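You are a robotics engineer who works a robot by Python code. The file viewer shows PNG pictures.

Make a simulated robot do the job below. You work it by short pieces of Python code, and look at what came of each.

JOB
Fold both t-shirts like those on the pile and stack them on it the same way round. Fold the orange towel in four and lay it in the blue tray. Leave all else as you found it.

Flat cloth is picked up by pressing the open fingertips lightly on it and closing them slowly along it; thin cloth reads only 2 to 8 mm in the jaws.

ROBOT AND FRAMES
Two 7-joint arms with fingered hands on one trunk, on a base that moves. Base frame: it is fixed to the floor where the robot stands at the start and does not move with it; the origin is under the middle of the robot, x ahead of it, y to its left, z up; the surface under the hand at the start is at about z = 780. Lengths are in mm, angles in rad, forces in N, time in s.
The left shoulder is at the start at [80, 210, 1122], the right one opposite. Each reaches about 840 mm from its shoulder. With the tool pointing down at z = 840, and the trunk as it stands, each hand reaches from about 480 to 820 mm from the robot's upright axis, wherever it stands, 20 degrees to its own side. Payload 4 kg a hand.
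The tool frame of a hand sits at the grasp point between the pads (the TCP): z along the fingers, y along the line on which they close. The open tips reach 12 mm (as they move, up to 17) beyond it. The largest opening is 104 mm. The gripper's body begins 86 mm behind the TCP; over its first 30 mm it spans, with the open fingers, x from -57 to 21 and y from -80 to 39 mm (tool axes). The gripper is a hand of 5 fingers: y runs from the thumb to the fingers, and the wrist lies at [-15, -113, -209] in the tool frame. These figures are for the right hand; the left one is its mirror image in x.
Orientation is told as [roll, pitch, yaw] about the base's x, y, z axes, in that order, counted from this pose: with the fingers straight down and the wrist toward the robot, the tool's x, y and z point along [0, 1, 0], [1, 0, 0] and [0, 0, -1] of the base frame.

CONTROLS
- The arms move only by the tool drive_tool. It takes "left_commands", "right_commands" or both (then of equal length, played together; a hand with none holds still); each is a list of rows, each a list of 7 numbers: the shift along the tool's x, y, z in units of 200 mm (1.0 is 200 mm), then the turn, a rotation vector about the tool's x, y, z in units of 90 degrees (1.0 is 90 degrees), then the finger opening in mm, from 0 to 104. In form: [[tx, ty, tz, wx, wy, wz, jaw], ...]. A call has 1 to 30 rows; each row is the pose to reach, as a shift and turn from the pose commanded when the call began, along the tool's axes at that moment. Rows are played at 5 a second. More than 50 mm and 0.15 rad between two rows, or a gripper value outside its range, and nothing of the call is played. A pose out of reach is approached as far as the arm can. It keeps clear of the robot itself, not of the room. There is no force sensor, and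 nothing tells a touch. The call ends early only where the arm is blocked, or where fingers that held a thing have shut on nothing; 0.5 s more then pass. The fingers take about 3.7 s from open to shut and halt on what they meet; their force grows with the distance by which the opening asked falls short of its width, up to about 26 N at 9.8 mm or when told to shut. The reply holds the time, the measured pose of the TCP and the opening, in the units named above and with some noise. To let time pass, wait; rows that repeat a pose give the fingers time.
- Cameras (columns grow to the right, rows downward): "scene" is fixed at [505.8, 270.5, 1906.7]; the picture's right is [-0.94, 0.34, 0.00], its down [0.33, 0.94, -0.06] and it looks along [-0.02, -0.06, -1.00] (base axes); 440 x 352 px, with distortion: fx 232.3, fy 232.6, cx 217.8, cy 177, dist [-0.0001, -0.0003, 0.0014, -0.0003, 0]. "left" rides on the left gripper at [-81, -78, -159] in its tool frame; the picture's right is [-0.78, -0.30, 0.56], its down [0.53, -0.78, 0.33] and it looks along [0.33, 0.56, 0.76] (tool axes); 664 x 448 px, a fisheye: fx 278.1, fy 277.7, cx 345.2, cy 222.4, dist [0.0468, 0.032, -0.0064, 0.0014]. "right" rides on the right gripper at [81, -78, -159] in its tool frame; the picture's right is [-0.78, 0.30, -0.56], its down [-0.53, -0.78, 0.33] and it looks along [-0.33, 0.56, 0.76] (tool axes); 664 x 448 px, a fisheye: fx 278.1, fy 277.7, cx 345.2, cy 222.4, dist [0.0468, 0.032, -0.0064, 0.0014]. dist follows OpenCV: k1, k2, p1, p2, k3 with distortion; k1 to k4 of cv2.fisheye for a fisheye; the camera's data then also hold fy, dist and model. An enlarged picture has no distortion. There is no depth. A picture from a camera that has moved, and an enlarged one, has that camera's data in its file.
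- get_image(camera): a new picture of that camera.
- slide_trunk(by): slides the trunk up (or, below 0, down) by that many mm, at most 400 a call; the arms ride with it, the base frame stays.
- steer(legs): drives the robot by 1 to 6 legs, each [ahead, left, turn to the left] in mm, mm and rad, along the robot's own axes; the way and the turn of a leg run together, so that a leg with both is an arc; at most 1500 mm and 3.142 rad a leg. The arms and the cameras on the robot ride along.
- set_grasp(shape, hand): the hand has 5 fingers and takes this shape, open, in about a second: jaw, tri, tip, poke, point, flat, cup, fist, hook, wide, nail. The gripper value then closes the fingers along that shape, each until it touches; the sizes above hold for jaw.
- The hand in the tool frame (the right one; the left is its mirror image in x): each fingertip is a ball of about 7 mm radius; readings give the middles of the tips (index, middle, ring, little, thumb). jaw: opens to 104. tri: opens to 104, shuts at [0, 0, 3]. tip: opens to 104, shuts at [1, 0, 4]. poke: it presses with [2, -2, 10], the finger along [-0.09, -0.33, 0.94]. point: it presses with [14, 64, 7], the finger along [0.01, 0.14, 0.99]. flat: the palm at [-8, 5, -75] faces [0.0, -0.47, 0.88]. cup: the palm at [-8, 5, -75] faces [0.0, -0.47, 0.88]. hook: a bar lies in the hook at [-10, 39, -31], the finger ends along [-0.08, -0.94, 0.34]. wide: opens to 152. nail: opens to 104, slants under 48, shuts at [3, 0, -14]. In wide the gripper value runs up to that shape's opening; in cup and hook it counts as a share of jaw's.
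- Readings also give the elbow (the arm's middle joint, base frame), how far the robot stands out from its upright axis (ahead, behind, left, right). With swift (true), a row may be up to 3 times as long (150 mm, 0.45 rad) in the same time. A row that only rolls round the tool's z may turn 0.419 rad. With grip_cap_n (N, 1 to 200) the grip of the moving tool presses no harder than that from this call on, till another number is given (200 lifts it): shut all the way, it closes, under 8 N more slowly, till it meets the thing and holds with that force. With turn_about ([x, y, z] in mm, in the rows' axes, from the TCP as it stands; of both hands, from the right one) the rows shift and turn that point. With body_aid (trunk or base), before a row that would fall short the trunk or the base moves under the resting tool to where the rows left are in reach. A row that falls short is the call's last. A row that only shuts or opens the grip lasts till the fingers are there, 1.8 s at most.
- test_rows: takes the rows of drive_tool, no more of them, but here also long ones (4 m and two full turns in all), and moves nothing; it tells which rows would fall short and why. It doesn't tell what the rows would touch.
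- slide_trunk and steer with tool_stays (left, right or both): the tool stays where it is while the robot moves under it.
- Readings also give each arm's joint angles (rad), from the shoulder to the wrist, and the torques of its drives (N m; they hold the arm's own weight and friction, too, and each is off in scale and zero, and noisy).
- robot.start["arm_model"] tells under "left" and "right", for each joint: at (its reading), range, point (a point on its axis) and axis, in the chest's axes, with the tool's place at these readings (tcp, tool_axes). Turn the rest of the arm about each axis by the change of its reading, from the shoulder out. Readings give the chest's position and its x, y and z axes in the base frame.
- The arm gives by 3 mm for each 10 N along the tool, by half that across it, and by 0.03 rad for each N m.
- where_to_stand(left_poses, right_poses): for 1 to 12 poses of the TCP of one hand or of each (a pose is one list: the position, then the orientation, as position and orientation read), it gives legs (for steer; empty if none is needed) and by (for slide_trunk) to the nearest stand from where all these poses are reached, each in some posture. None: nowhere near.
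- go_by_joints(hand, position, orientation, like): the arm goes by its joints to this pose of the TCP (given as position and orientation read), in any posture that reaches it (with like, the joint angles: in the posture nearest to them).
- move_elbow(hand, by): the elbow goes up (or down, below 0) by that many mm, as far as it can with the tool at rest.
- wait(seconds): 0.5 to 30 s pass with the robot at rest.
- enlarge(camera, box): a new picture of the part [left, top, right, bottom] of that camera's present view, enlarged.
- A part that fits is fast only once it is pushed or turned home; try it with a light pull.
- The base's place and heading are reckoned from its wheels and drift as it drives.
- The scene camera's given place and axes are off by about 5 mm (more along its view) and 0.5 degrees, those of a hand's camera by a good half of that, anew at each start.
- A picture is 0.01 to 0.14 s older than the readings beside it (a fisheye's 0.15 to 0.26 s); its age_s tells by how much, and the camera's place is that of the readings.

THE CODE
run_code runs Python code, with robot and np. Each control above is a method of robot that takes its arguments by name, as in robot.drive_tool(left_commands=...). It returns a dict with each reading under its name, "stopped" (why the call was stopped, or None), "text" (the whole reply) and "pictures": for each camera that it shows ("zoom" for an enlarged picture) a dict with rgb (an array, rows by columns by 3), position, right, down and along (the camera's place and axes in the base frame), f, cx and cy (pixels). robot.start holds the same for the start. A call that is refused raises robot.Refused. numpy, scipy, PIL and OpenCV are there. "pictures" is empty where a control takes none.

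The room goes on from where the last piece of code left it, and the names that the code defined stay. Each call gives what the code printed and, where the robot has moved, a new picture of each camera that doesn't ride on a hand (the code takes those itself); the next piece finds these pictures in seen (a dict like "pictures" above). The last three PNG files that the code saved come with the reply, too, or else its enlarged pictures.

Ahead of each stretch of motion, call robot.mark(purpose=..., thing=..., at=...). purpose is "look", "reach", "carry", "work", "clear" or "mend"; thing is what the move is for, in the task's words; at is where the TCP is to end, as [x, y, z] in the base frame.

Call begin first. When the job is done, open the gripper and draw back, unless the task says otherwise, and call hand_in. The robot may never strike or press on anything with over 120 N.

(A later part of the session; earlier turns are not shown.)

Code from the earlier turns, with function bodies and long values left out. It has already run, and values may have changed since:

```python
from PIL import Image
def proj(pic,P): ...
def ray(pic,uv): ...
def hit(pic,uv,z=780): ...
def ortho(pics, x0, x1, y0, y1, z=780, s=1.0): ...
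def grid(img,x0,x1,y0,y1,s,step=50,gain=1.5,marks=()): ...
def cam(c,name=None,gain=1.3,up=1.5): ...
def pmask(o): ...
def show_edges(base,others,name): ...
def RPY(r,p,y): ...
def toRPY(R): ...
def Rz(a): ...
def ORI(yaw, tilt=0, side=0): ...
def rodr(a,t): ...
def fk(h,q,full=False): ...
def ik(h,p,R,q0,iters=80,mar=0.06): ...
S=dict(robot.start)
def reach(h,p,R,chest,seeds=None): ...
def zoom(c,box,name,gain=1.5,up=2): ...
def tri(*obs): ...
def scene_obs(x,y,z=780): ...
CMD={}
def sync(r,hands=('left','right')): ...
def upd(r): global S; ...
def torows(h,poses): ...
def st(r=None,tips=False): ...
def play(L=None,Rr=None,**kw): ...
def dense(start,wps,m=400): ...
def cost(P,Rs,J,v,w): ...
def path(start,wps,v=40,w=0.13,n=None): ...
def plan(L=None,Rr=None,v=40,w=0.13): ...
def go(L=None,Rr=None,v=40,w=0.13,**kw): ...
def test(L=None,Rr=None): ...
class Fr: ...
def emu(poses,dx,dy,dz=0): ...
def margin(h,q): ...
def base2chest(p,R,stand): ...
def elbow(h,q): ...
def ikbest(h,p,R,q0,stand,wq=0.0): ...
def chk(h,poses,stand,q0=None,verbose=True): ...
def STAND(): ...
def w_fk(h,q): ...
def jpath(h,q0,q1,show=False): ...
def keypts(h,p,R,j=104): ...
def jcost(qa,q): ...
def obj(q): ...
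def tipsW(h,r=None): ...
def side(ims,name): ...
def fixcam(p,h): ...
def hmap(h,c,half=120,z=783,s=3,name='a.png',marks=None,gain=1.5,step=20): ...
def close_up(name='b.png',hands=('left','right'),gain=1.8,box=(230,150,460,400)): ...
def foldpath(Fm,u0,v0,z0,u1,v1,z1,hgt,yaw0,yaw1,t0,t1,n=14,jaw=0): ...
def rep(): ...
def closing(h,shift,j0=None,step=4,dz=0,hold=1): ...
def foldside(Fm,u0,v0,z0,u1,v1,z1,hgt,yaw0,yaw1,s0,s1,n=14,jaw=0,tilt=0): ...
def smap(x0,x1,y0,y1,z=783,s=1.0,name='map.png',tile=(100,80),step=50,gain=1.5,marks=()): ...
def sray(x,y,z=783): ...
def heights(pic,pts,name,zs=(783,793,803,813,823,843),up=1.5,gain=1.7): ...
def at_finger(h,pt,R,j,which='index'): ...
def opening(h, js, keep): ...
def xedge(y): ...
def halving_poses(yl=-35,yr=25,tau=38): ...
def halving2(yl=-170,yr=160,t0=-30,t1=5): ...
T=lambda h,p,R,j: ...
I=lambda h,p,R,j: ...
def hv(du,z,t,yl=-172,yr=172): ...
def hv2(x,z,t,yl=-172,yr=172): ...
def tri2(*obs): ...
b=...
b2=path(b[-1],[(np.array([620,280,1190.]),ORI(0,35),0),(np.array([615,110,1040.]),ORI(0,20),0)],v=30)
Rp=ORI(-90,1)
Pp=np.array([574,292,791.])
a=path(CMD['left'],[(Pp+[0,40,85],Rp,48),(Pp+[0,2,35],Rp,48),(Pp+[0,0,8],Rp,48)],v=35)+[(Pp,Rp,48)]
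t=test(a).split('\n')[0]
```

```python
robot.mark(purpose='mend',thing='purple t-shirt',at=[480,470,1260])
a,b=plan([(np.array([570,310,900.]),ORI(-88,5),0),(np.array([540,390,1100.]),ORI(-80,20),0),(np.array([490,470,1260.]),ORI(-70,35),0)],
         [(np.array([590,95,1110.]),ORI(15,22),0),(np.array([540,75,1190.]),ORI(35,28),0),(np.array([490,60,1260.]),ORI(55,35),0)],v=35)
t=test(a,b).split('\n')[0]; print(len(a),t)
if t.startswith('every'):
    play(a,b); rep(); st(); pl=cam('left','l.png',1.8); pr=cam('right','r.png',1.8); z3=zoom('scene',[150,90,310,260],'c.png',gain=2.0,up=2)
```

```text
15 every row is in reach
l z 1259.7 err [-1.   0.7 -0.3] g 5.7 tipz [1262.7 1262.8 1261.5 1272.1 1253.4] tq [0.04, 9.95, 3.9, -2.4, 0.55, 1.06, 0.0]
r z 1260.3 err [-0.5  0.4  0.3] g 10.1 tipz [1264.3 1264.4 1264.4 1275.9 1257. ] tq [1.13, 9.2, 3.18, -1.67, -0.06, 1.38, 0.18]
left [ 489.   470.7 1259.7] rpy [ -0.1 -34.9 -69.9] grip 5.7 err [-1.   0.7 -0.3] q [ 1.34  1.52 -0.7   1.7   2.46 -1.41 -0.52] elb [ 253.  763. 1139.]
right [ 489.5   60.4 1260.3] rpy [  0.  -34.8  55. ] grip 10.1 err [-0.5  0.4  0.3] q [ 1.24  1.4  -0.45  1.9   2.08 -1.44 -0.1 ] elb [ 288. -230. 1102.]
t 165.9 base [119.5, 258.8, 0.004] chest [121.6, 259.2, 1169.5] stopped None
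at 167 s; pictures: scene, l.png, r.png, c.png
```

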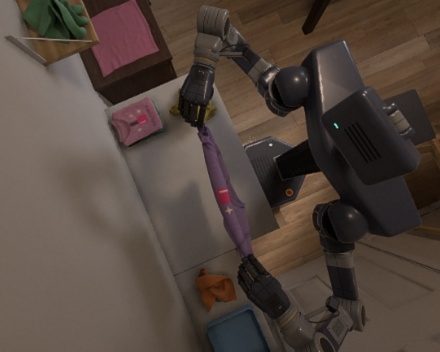

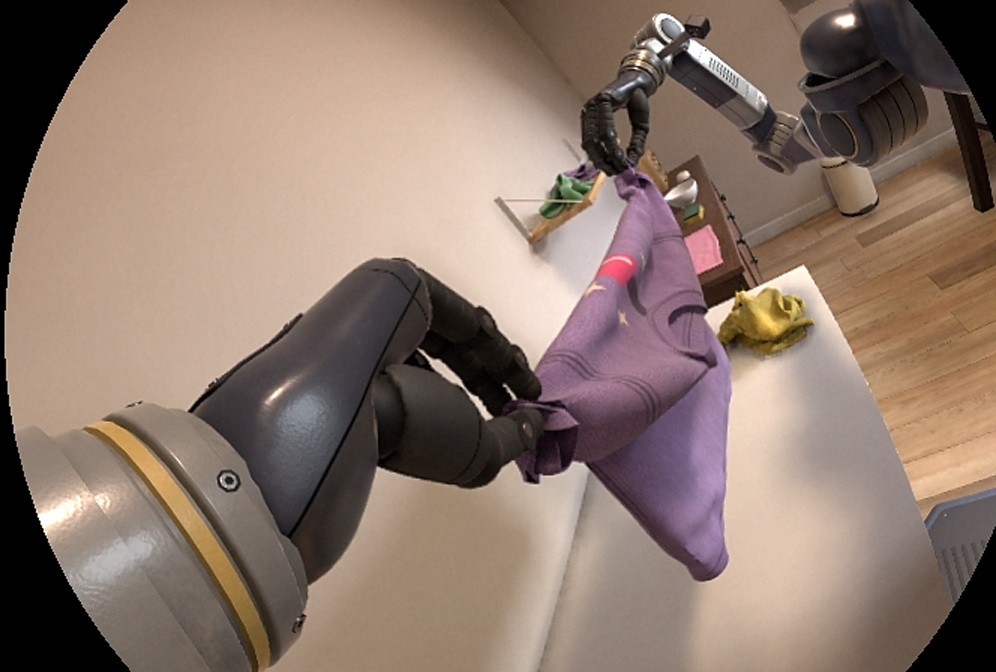

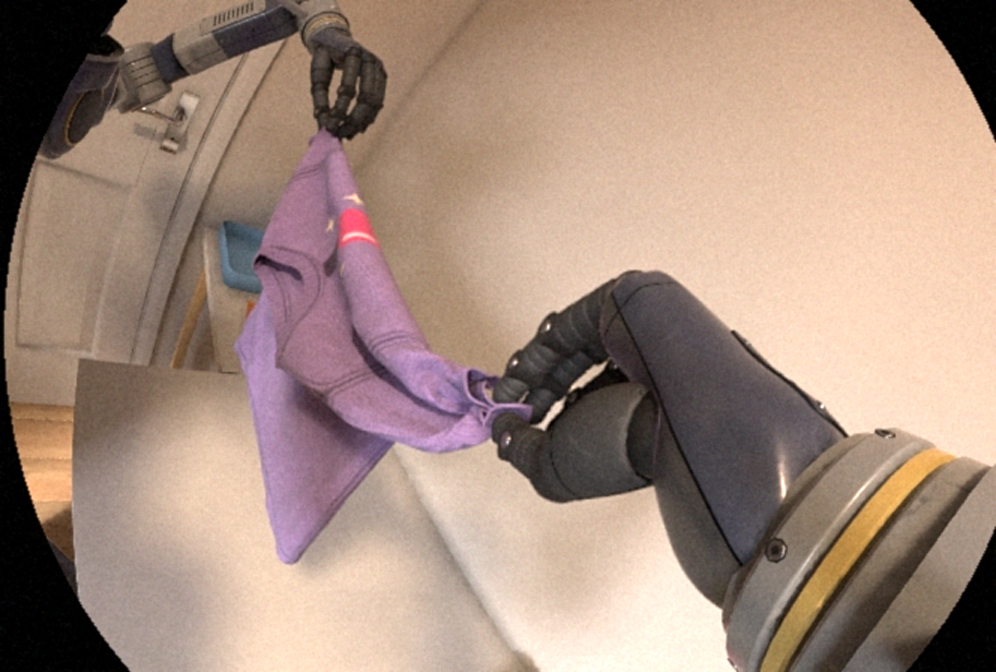

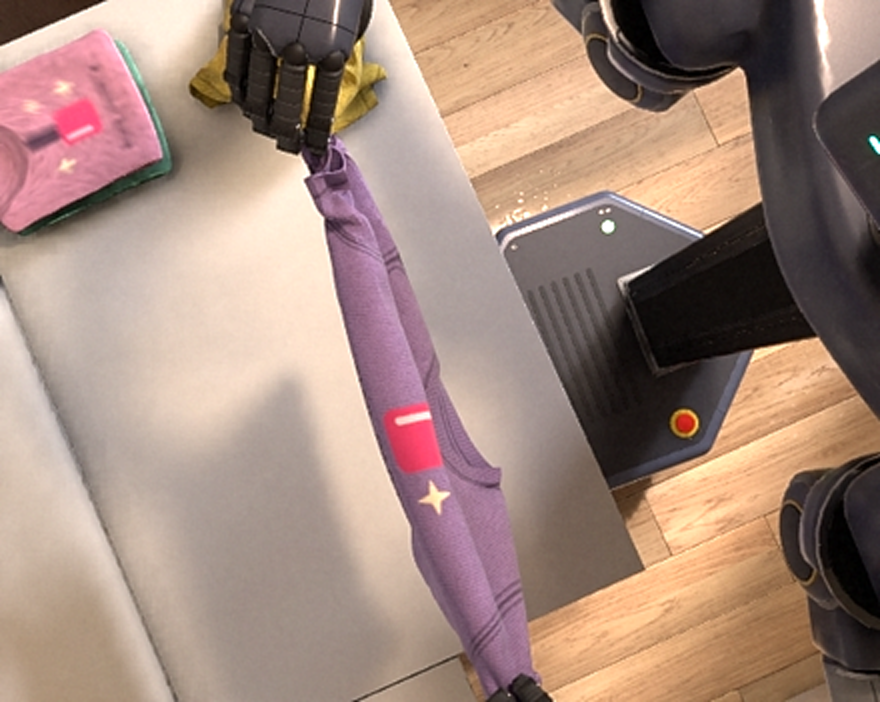

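```python
robot.mark(purpose='mend',thing='purple t-shirt',at=[665,478,806])
def two(x,z,t,yl=-80,yr=70,yc=268,w=210): return (np.array([x-8,yc+w,z]),ORI(yl,t),0),(np.array([x+8,yc-w,z]),ORI(yr,t),0)
for xn in (300,320,345):
    W=[two(xn+50,1150,25),two(xn,1030,10),two(xn+100,1010,10),two(530,925,8),two(630,835,4),two(665,806,2)]
    a,b=plan([w[0] for w in W],[w[1] for w in W],v=32)
    t=test(a,b).split('\n')[0]; print(xn,len(a),t[:200])
    if t.startswith('every'): break
if t.startswith('every'):
    play(a,b); rep(); st(); pl=cam('left','l.png',1.8); pr=cam('right','r.png',1.8); o,_=smap(270,860,-20,560,s=1.7)
```

```text
300 24 every row is in reach
l z 805.9 err [ 0.1  0.4 -0.1] g 5.7 tipz [802.  803.8 805.8 817.7 803.1] tq [0.23, 11.44, 3.61, 3.24, 0.46, 0.35, 0.05]
r z 805.7 err [ 0.5 -0.3 -0.3] g 6.8 tipz [801.8 803.  805.2 818.  804.6] tq [1.9, 12.52, 4.05, 4.8, 0.49, 0.56, 0.17]
left [657.1 478.4 805.9] rpy [  0.   -2.  -80.2] grip 5.7 err [ 0.1  0.4 -0.1] q [ 0.81  0.97 -1.16  1.09  1.51 -1.4  -1.31] elb [354. 658. 991.]
right [673.5  57.7 805.7] rpy [ 0.1 -1.8 70.2] grip 6.8 err [ 0.5 -0.3 -0.3] q [ 0.78  0.92 -1.11  1.15  1.39 -1.31 -1.11] elb [ 353. -127.  977.]
t 172.4 base [119.5, 258.8, 0.004] chest [123.6, 259.0, 1166.6] stopped None
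at 173 s; pictures: scene, l.png, r.png, map.png
```

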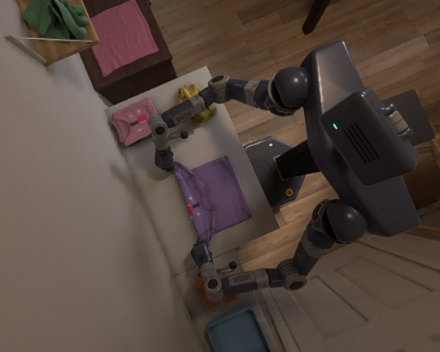

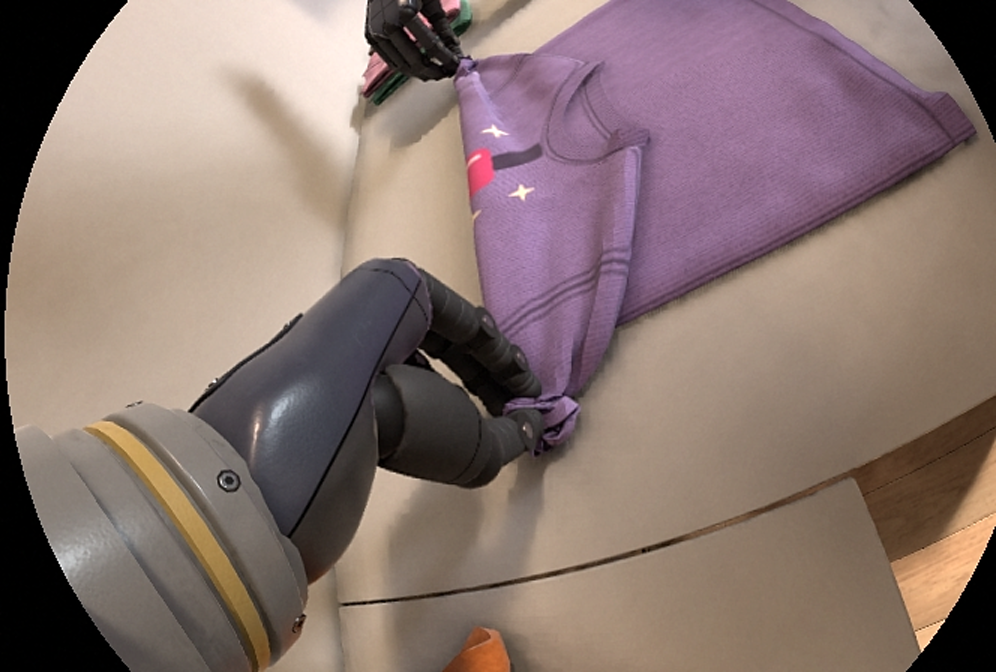

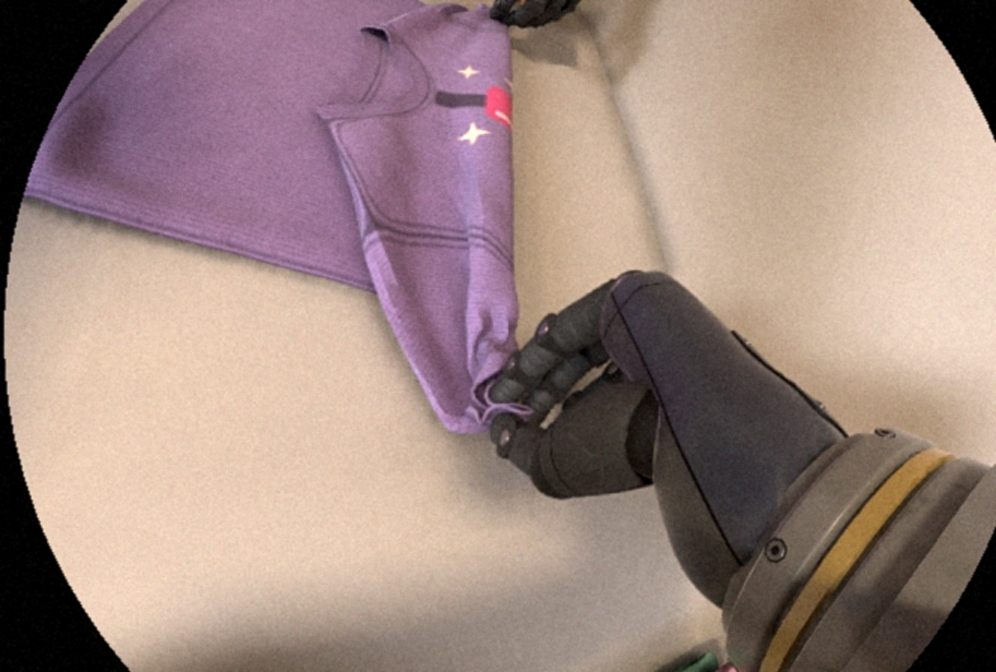

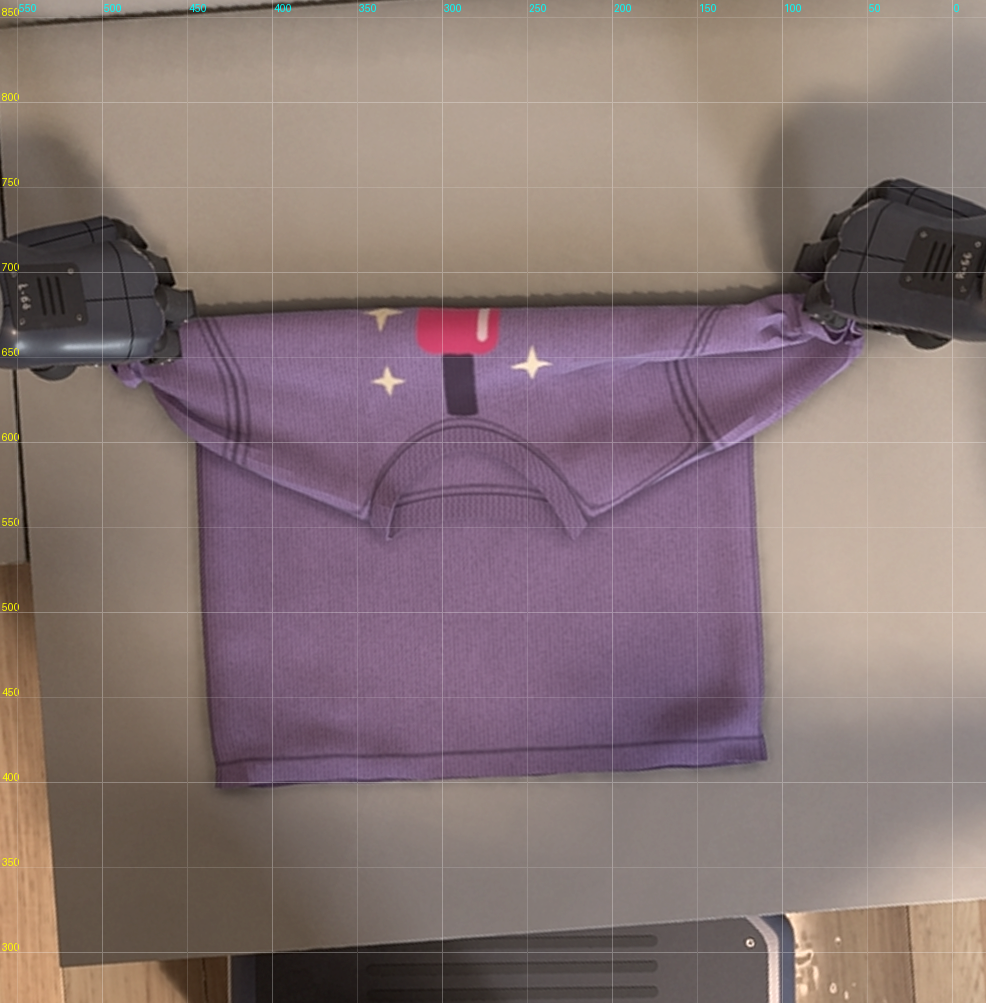

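```python
z1=fixcam(zoom('left',[330,30,470,290],'a.png',gain=2.0,up=1.5),'left')
z2=fixcam(zoom('right',[190,0,350,300],'b.png',gain=1.6,up=1.5),'right')
o,_=smap(510,700,40,500,s=2.6,tile=(74,59),name='c.png',gain=1.9,step=20)
```

```text
at 173 s; pictures: a.png, b.png, c.png
```

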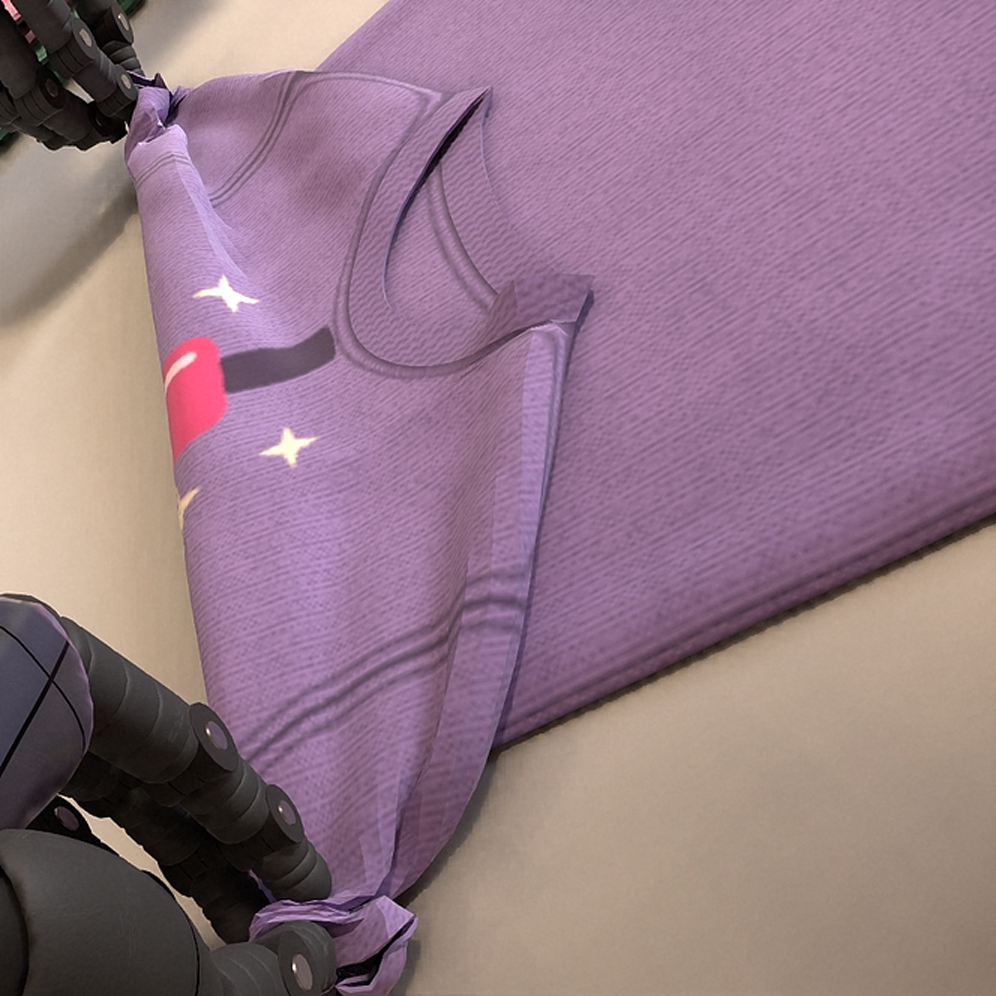

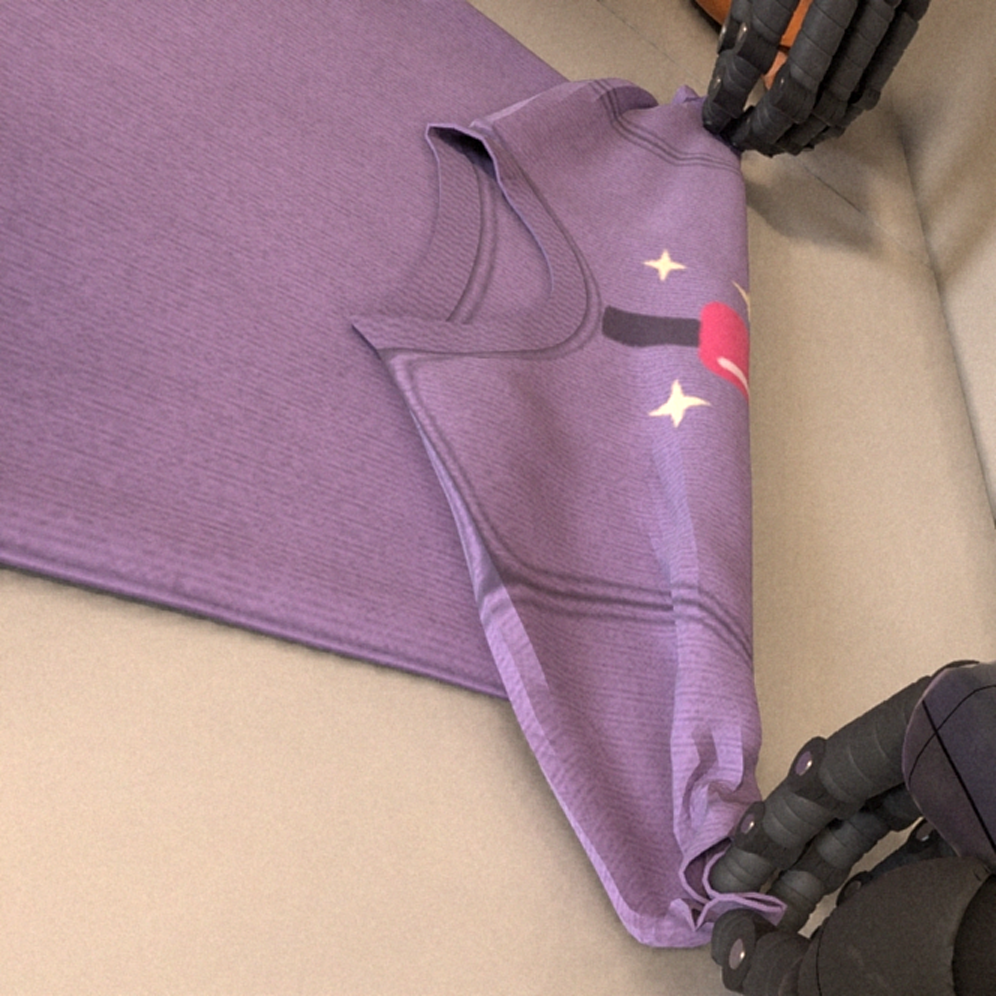

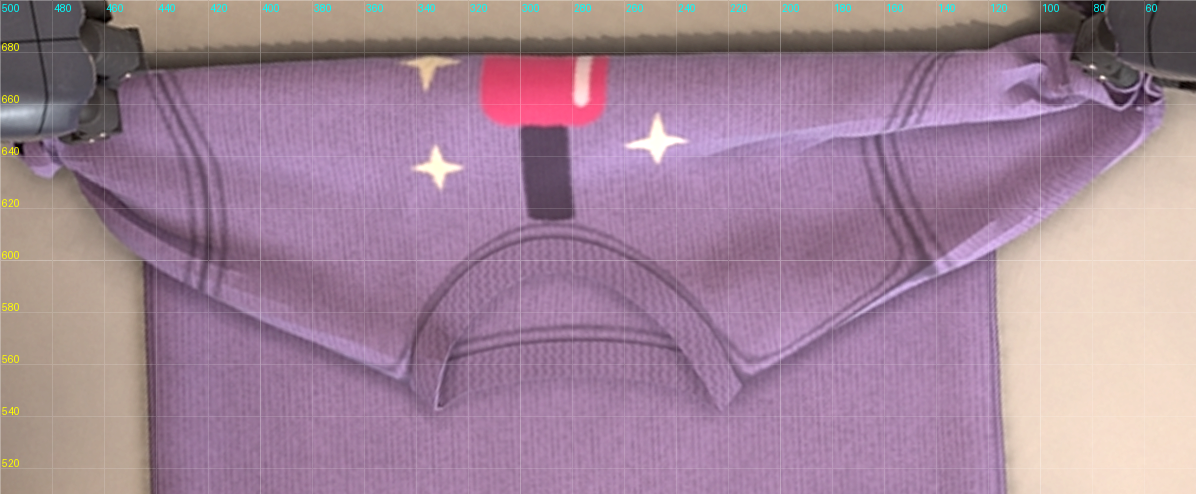

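```python
def edge_h(pic,up,curve,pts):
    # for scene-map points, find the height at which the scene ray meets the curve seen in pic
    C=np.array(curve,float)/up; CC=np.vstack([np.linspace(C[i],C[i+1],50) for i in range(len(C)-1)])
    for x,y in pts:
        o,d=sray(x,y); zs=np.arange(776,880,1.); P=o+d*((zs-o[2])/d[2])[:,None]; uv=proj(pic,P)
        dist=np.linalg.norm(uv[:,None]-CC[None],axis=2).min(1); k=dist.argmin(); print((x,y),P[k].round(),round(dist[k],1))
print('right'); edge_h(z2,1.5,[(385,368),(430,470),(462,560),(485,640),(510,710),(570,830),(620,925)],[(553,214),(575,172),(592,140),(603,118),(622,88)])
print('left'); edge_h(z1,1.5,[(578,335),(555,470),(530,600),(505,720),(470,810),(420,880)],[(552,345),(568,385),(586,422),(597,444),(612,462)])
print(tri2((543,331),(z1,(592,278),1.5),(z2,(430,127),1.5)),tri2((543,222),(z1,(492,87),1.5),(z2,(350,318),1.5)))
```

```text
right
(553, 214) [553. 214. 783.] 5.3
(575, 172) [574. 173. 793.] 0.7
(592, 140) [592. 141. 789.] 0.6
(603, 118) [603. 119. 788.] 0.5
(622, 88) [622.  89. 788.] 0.2
left
(552, 345) [552. 345. 785.] 7.4
(568, 385) [567. 383. 797.] 1.0
(586, 422) [585. 420. 798.] 1.1
(597, 444) [596. 441. 799.] 0.8
(612, 462) [611. 460. 795.] 0.8
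(array([544.4, 331.3, 788.4]), [1.6, 1.4, 0.7]) (array([543.2, 222.6, 786.9]), [0.6, 0.5, 0.5])
at 173 s; pictures: none, as the robot has not moved
```

```python
robot.mark(purpose='mend',thing='purple t-shirt',at=[615,400,805])
RL=ORI(-178,-22)
a=opening('left',(14,24,34),0)
a+=path(a[-1],[(np.array([655,490,850.]),ORI(-88,0),44),(np.array([590,440,865.]),ORI(-150,-15),60),I('left',[548,412,815],RL,66),I('left',[548,412,797],RL,66)],v=35)
t=test(a+[I('left',[595,408,793],RL,66),I('left',[580,285,793],RL,66),(np.array([680,280,905.]),ORI(-178,-30),0),(np.array([790,280,850.]),ORI(-170,-42),0)]).split('\n')[0]; print(len(a),t)
if t.startswith('every'):
    play(a); rep(); pl=cam('left','l.png',1.8); pr=cam('right','r.png',1.8); o,_=smap(270,860,-20,560,s=1.7)
```

```text
18 every row is in reach
l z 816.0 err [0.3 0.3 0.1] g 65.0 tipz [796.8 798.4 801.9 812.1 829.2] tq [-0.49, 11.14, 4.34, 1.15, 0.3, -0.2, -0.03]
r z 806.3 err [-0.4 -1.   0.3] g 6.5 tipz [802.4 803.6 805.9 818.7 805.2] tq [1.27, 12.56, 4.21, 4.89, 0.64, 0.43, 0.15]
at 178 s; pictures: scene, l.png, r.png, map.png
```

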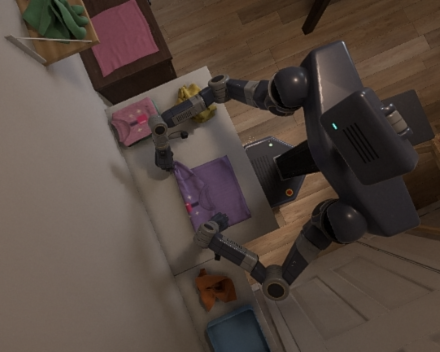

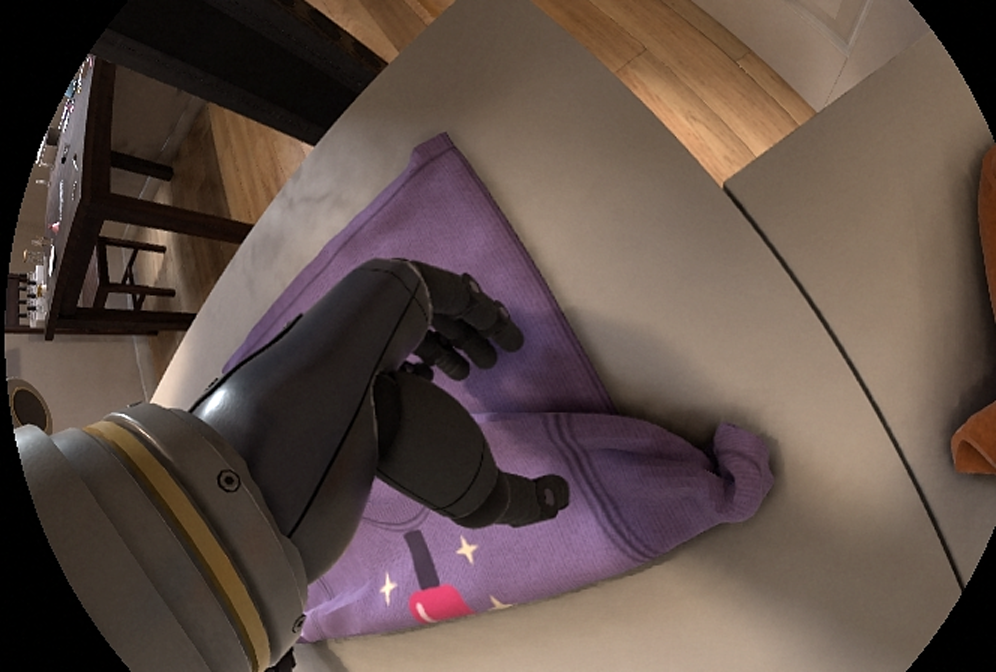

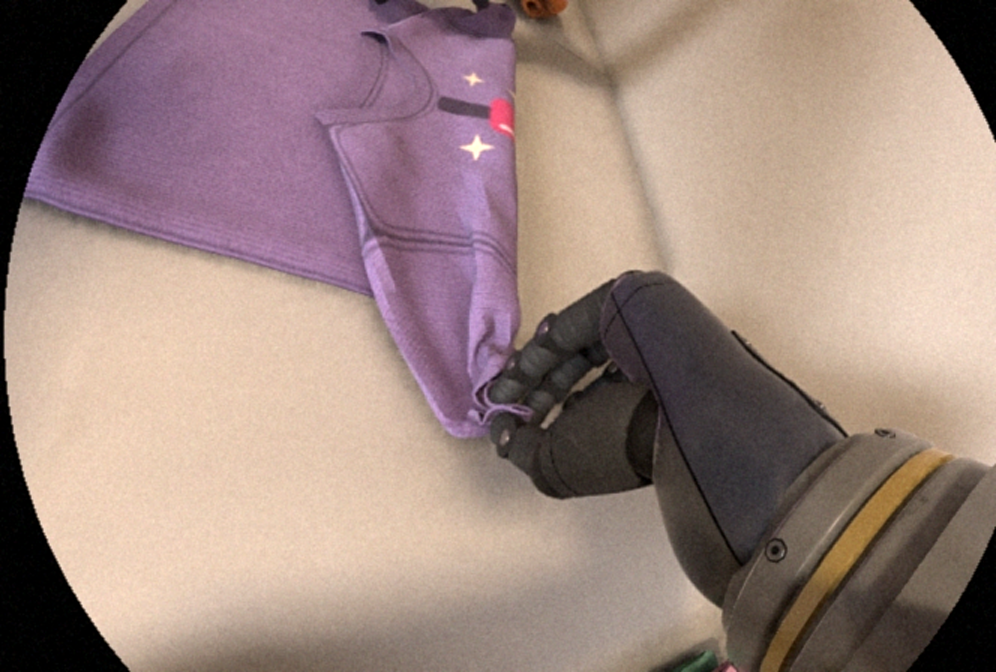

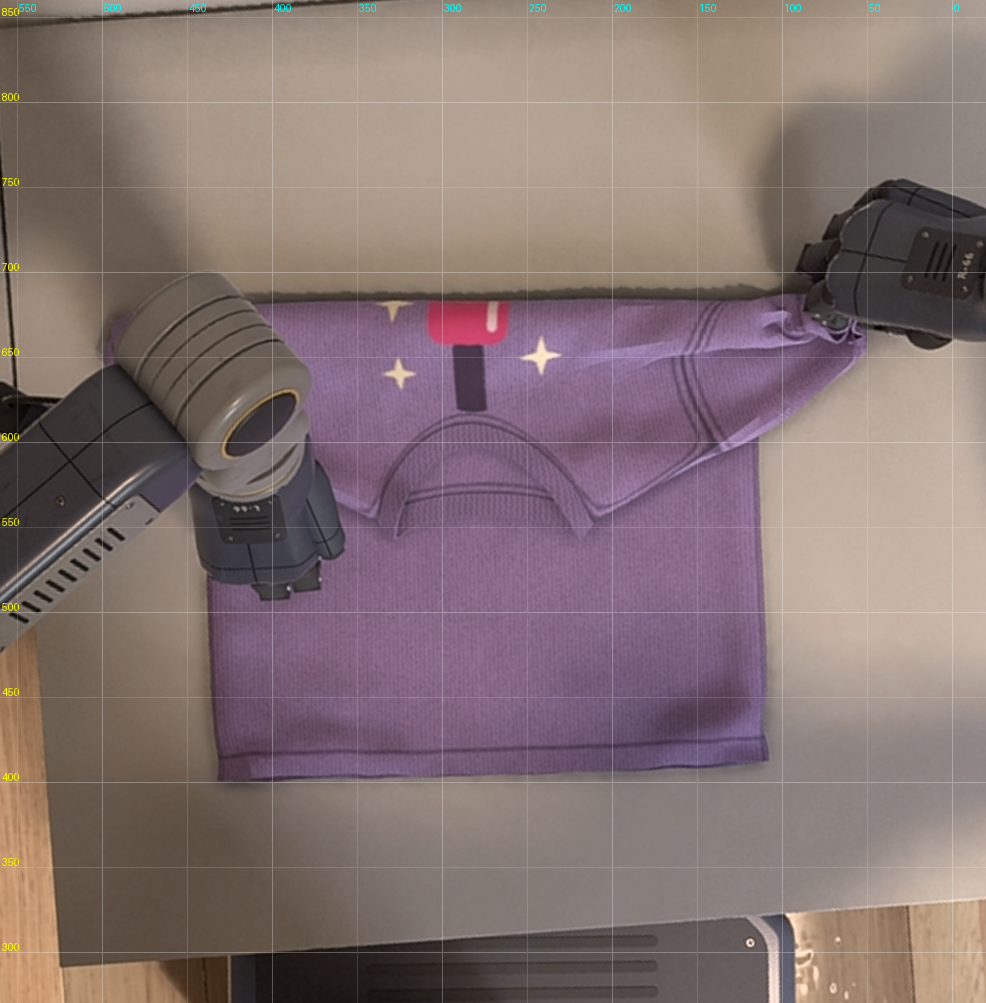

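```python
robot.mark(purpose='mend',thing='purple t-shirt',at=[635,400,812])
a=[I('left',p,RL,66) for p in ([554,413,792.3],[566,413,792],[578,412,792.3],[590,410,793.5],[600,408,795])]
play(a); rep(); close_up('a.png',hands=('left',)); z2=zoom('right',[230,0,350,80],'b.png',gain=1.8,up=1.3)
```

```text
l z 814.1 err [0.1 0.1 0.2] g 65.0 tipz [795.  796.6 798.7 810.3 827.2] tq [0.24, 12.78, 4.19, 1.45, 0.07, -0.23, 0.07]
r z 806.3 err [-0.3 -1.2  0.3] g 6.5 tipz [802.4 803.6 805.9 818.7 805.2] tq [1.34, 12.1, 4.17, 4.95, 0.67, 0.42, 0.15]
at 180 s; pictures: scene, a.png, b.png
```

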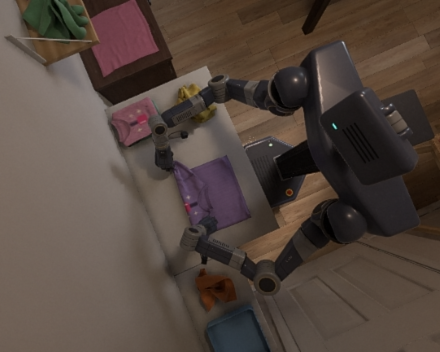

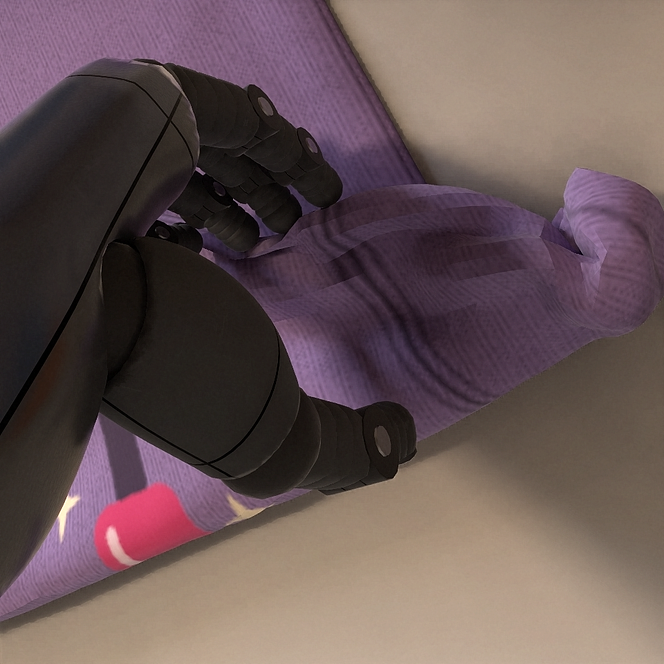

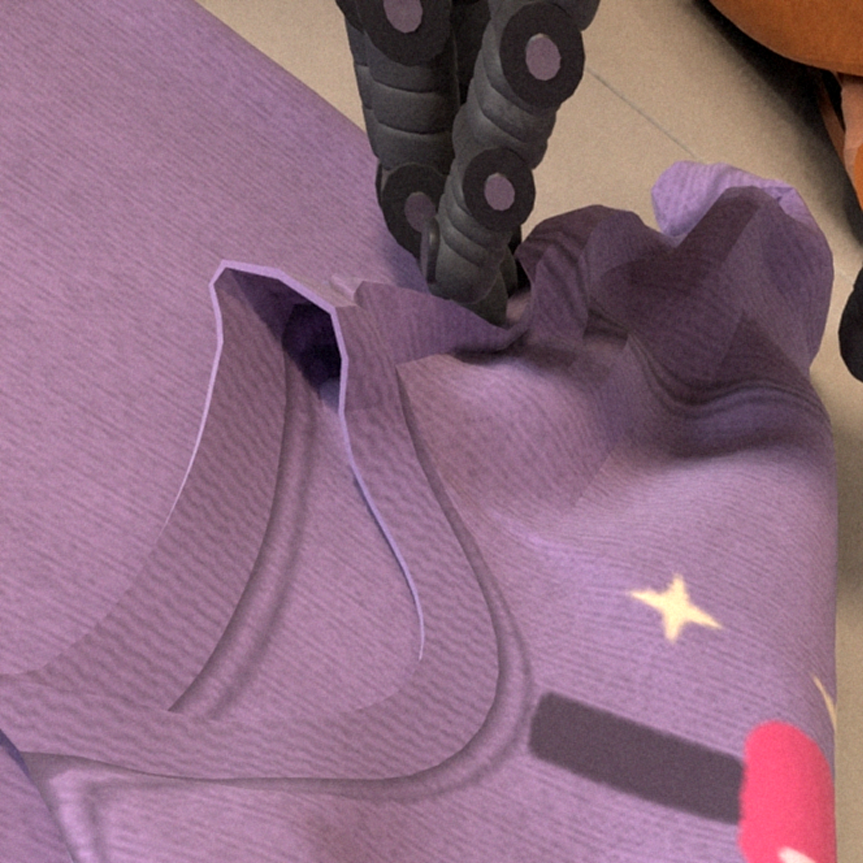

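```python
robot.mark(purpose='mend',thing='purple t-shirt',at=[612,400,799])
a=[]
for j,t in zip((64,60,52,44,36,28,20,12,6,0,0),(-15,-8,-6,-6,-6,-7,-8,-9,-10,-10,-10)):
    p,R,_=I('left',[602,408,794.5],ORI(-178,t),max(j,5)); a.append((p,R,j))
RR=ORI(178,-22)
b=opening('right',(14,24,34),0)
b+=path(b[-1],[(np.array([670,45,855.]),ORI(85,0),44),(np.array([600,110,868.]),ORI(150,-15),60),I('right',[552,140,815],RR,66),I('right',[552,140,796],RR,66)],v=35)
b+=[I('right',p,RR,66) for p in ([560,140,791.8],[572,140,791.5],[584,141,791.8],[596,142,793],[606,143,794.5])]
t=test(a,b).split('\n')[0]; print(len(b),t)
if t.startswith('every'):
    play(a,b); rep(); close_up('a.png'); print(S['left_fingertips'])
```

```text
24 every row is in reach
l z 800.4 err [0.9 0.6 0.2] g 0.0 tipz [795.6 795.1 799.9 811.2 798. ] tq [-0.17, 12.86, 3.61, 1.43, 0.23, -0.46, 0.04]
r z 813.9 err [-0.  -0.   0.5] g 65.5 tipz [795.6 795.3 798.3 809.2 827.1] tq [1.4, 13.76, 4.26, 2.7, 0.15, -0.19, 0.2]
[[-5.9, 2.9, 4.3], [11.2, 2.7, 5.0], [28.2, 0.7, 0.5], [43.0, 2.3, -11.2], [0.6, -9.4, 4.1]]
at 185 s; pictures: scene, a.png
```

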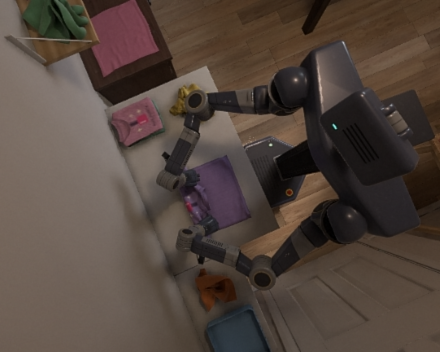

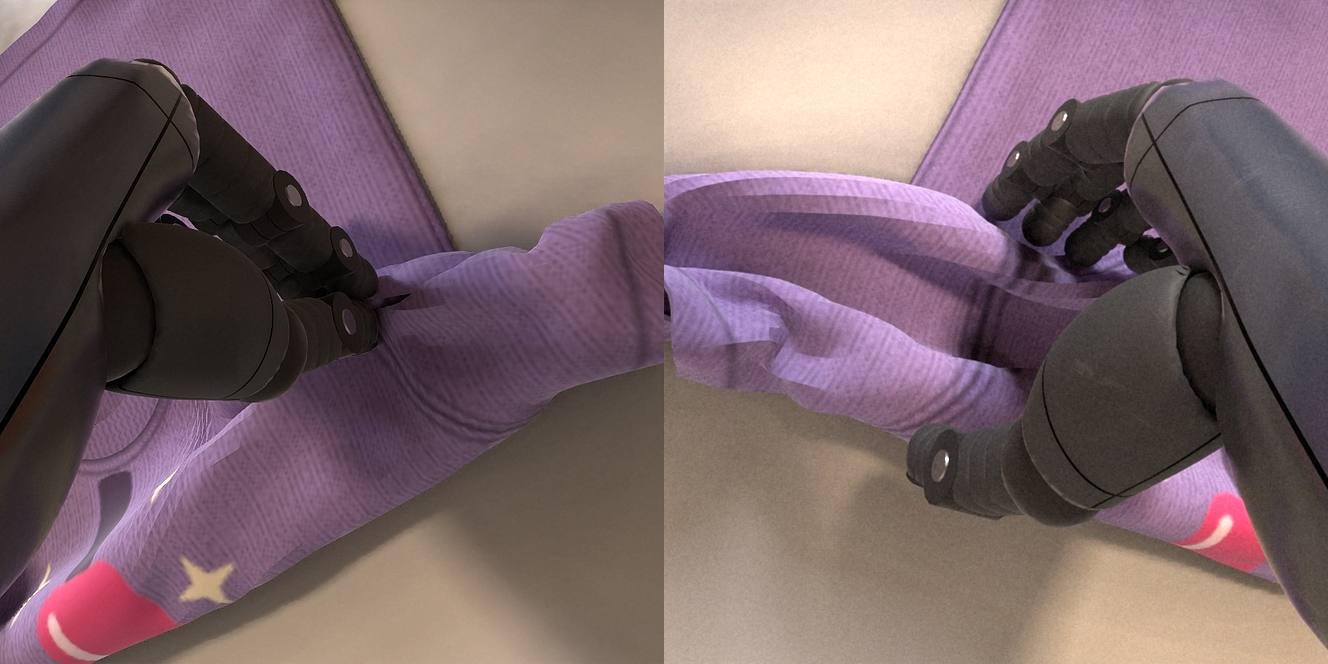

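```python
b=[]
for j,t in zip((58,50,42,34,26,18,12,6,0,0),(-20,-17,-13,-10,-8,-8,-9,-10,-10,-10)):
    p,R,_=I('right',[610,141,794],ORI(178,t),max(j,5)); b.append((p,R,j))
play(None,b); print(S['right_fingertips'])
robot.mark(purpose='mend',thing='purple t-shirt',at=[770,400,830])
a,b=plan([(np.array([622,402,840.]),ORI(-178,-16),0),(np.array([660,402,875.]),ORI(-176,-24),0)],[(np.array([628,144,840.]),ORI(178,-16),0),(np.array([664,143,875.]),ORI(176,-24),0)],v=18)
play(a,b); rep(); pl=cam('left','l.png',1.8); pr=cam('right','r.png',1.8); o,_=smap(270,880,-20,560,s=1.7)
```

```text
[[5.0, 10.1, 2.7], [-10.9, 8.5, 2.9], [-28.4, 6.1, 0.1], [-42.2, 7.5, -11.8], [1.5, -7.2, 2.0]]
l z 874.1 err [-0.2  0.4 -0.9] g 0.0 tipz [869.  868.5 873.4 883.5 874.2] tq [-0.2, 13.02, 4.17, 0.9, 0.1, -0.18, 0.03]
r z 874.9 err [-0.2 -0.7 -0.1] g 6.2 tipz [868.1 867.4 873.7 883.3 876. ] tq [1.24, 14.19, 4.39, 1.91, 0.13, -0.16, 0.16]
at 191 s; pictures: scene, l.png, r.png, map.png
```

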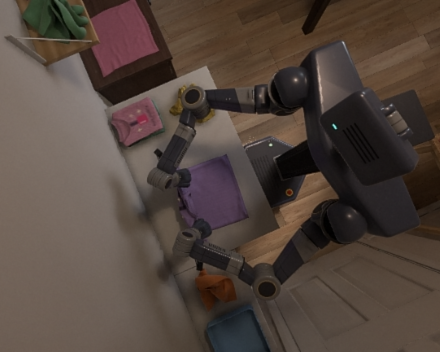

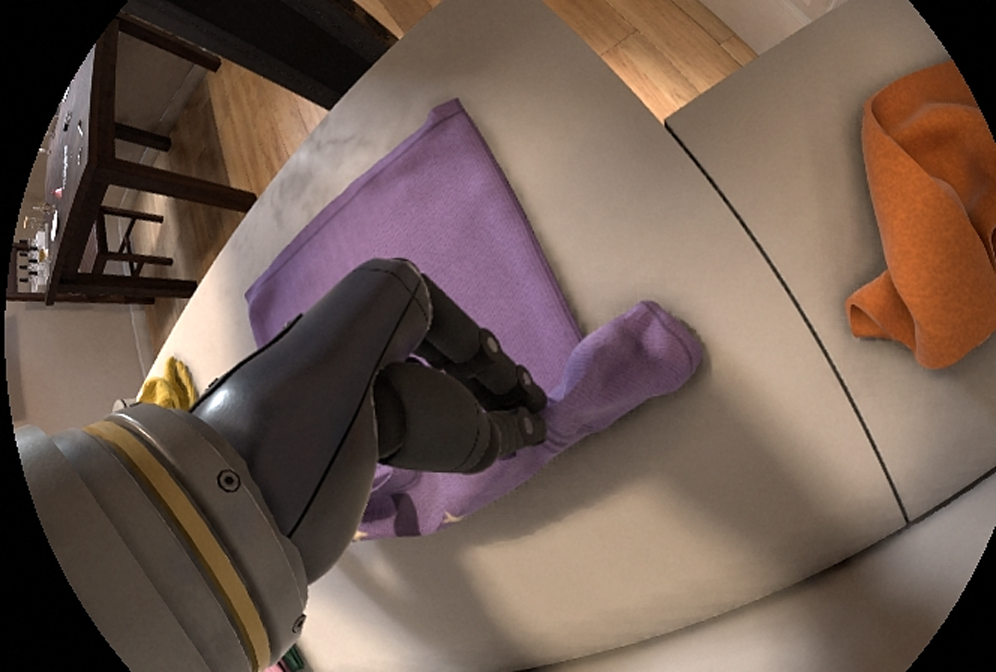

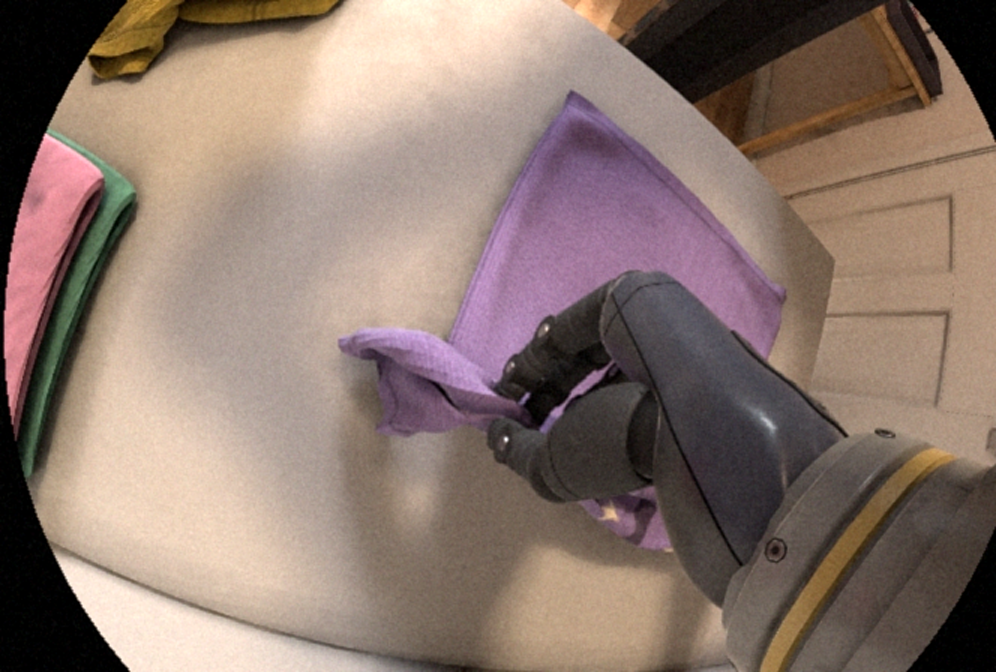

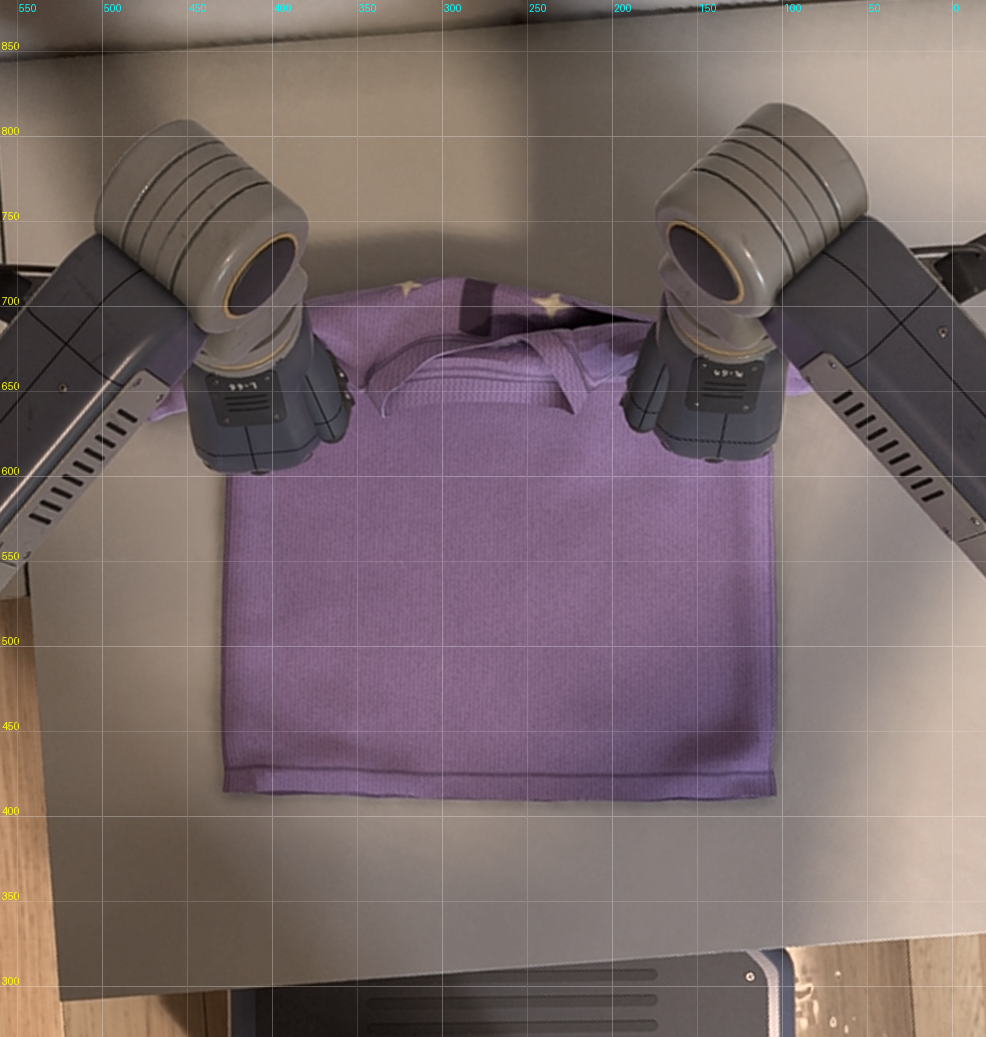

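```python
robot.mark(purpose='mend',thing='purple t-shirt',at=[715,402,808])
def two(x,z,t,yl=-172,yr=172,yc=272,w=132): return (np.array([x-4,yc+w,z]),ORI(yl,t),0),(np.array([x+4,yc-w,z]),ORI(yr,t),0)
for xn,t1,tend in [(325,-15,-25),(345,-10,-30),(365,-5,-35)]:
    W=[two(600,1010,-20),two(470,1185,t1),two(xn,1190,t1),two(xn,1130,t1),two(xn+110,1075,-15),two(600,920,-18),two(690,835,tend),two(716,810,tend)]
    a,b=plan([w[0] for w in W],[w[1] for w in W],v=36)
    t=test(a,b).split('\n')[0]; print(xn,len(a),t[:260])
    if t.startswith('every'): break
if t.startswith('every'):
    play(a,b); rep(); st(); pl=cam('left','l.png',1.8); pr=cam('right','r.png',1.8); o,_=smap(270,880,-20,560,s=1.7)
```

```text
325 31 left hand would fall short: row 8, 9, 10, 11, 12, 13, 14, 15, 16 (row 8: the arm would meet the robot's body; short by 34.0 mm and 0.017 rad; another posture of the arm reaches the last pose; with body_aid the robot looks for a place from which the rows are in
345 30 left hand would fall short: row 8, 9, 10, 11, 12, 13, 14, 15, 16, 17 (row 8: the arm would meet the robot's body; short by 37.0 mm and 0.017 rad; another posture of the arm reaches the last pose; with body_aid the robot looks for a place from which the rows ar
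365 29 left hand would fall short: row 7, 8, 9, 10, 11, 12, 13, 14, 15, 16 (row 7: the arm would meet the robot's body; short by 10.0 mm and 0.017 rad; another posture of the arm reaches the last pose; with body_aid the robot looks for a place from which the rows are
at 191 s; pictures: scene
```

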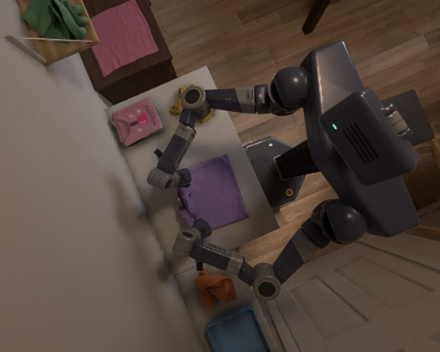

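```python
ok=False
for xn,yw,t1,tend in [(325,125,15,-25),(330,105,15,-25),(345,125,25,-28),(345,105,25,-28),(360,110,35,-30)]:
    W=[two(610,1000,-8,-(172+yw)/2,(172+yw)/2),two(490,1185,t1,-yw,yw),two(xn,1190,t1,-yw,yw),two(xn,1130,t1,-yw,yw),two(xn+110,1075,t1-8,-yw-10,yw+10),two(600,920,-12,-160,160),two(690,835,tend),two(716,810,tend)]
    a,b=plan([w[0] for w in W],[w[1] for w in W],v=36)
    t=test(a,b).split('\n')[0]; print(xn,yw,len(a),t[:200])
    if t.startswith('every'): ok=True; break
if ok:
    play(a,b); rep(); st(); pl=cam('left','l.png',1.8); pr=cam('right','r.png',1.8); o,_=smap(270,880,-20,560,s=1.7)
```

```text
325 125 32 every row is in reach
l z 809.6 err [ 0.7  0.8 -0.4] g 0.0 tipz [804.5 804.2 808.9 818.9 809.6] tq [-0.72, 15.1, 3.54, -0.25, 0.03, -0.26, -0.03]
r z 810.0 err [ 0.5 -0.5  0. ] g 6.2 tipz [803.  802.4 809.  818.2 810.8] tq [1.62, 16.14, 3.29, 0.97, 0.01, -0.13, 0.19]
left [712.7 404.8 809.6] rpy [ 1.00e-01  2.50e+01 -1.72e+02] grip 0.0 err [ 0.7  0.8 -0.4] q [ 0.23  1.38 -1.67  0.74  1.64 -1.52 -2.49] elb [ 481.  557. 1111.]
right [720.5 139.5 810. ] rpy [1.000e-01 2.500e+01 1.722e+02] grip 6.2 err [ 0.5 -0.5  0. ] q [ 0.15  1.37 -1.64  0.66  1.62 -1.53 -2.49] elb [ 488.  -12. 1108.]
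t 198.6 base [119.5, 258.8, 0.004] chest [123.8, 259.2, 1166.9] stopped None
at 199 s; pictures: scene, l.png, r.png, map.png
```

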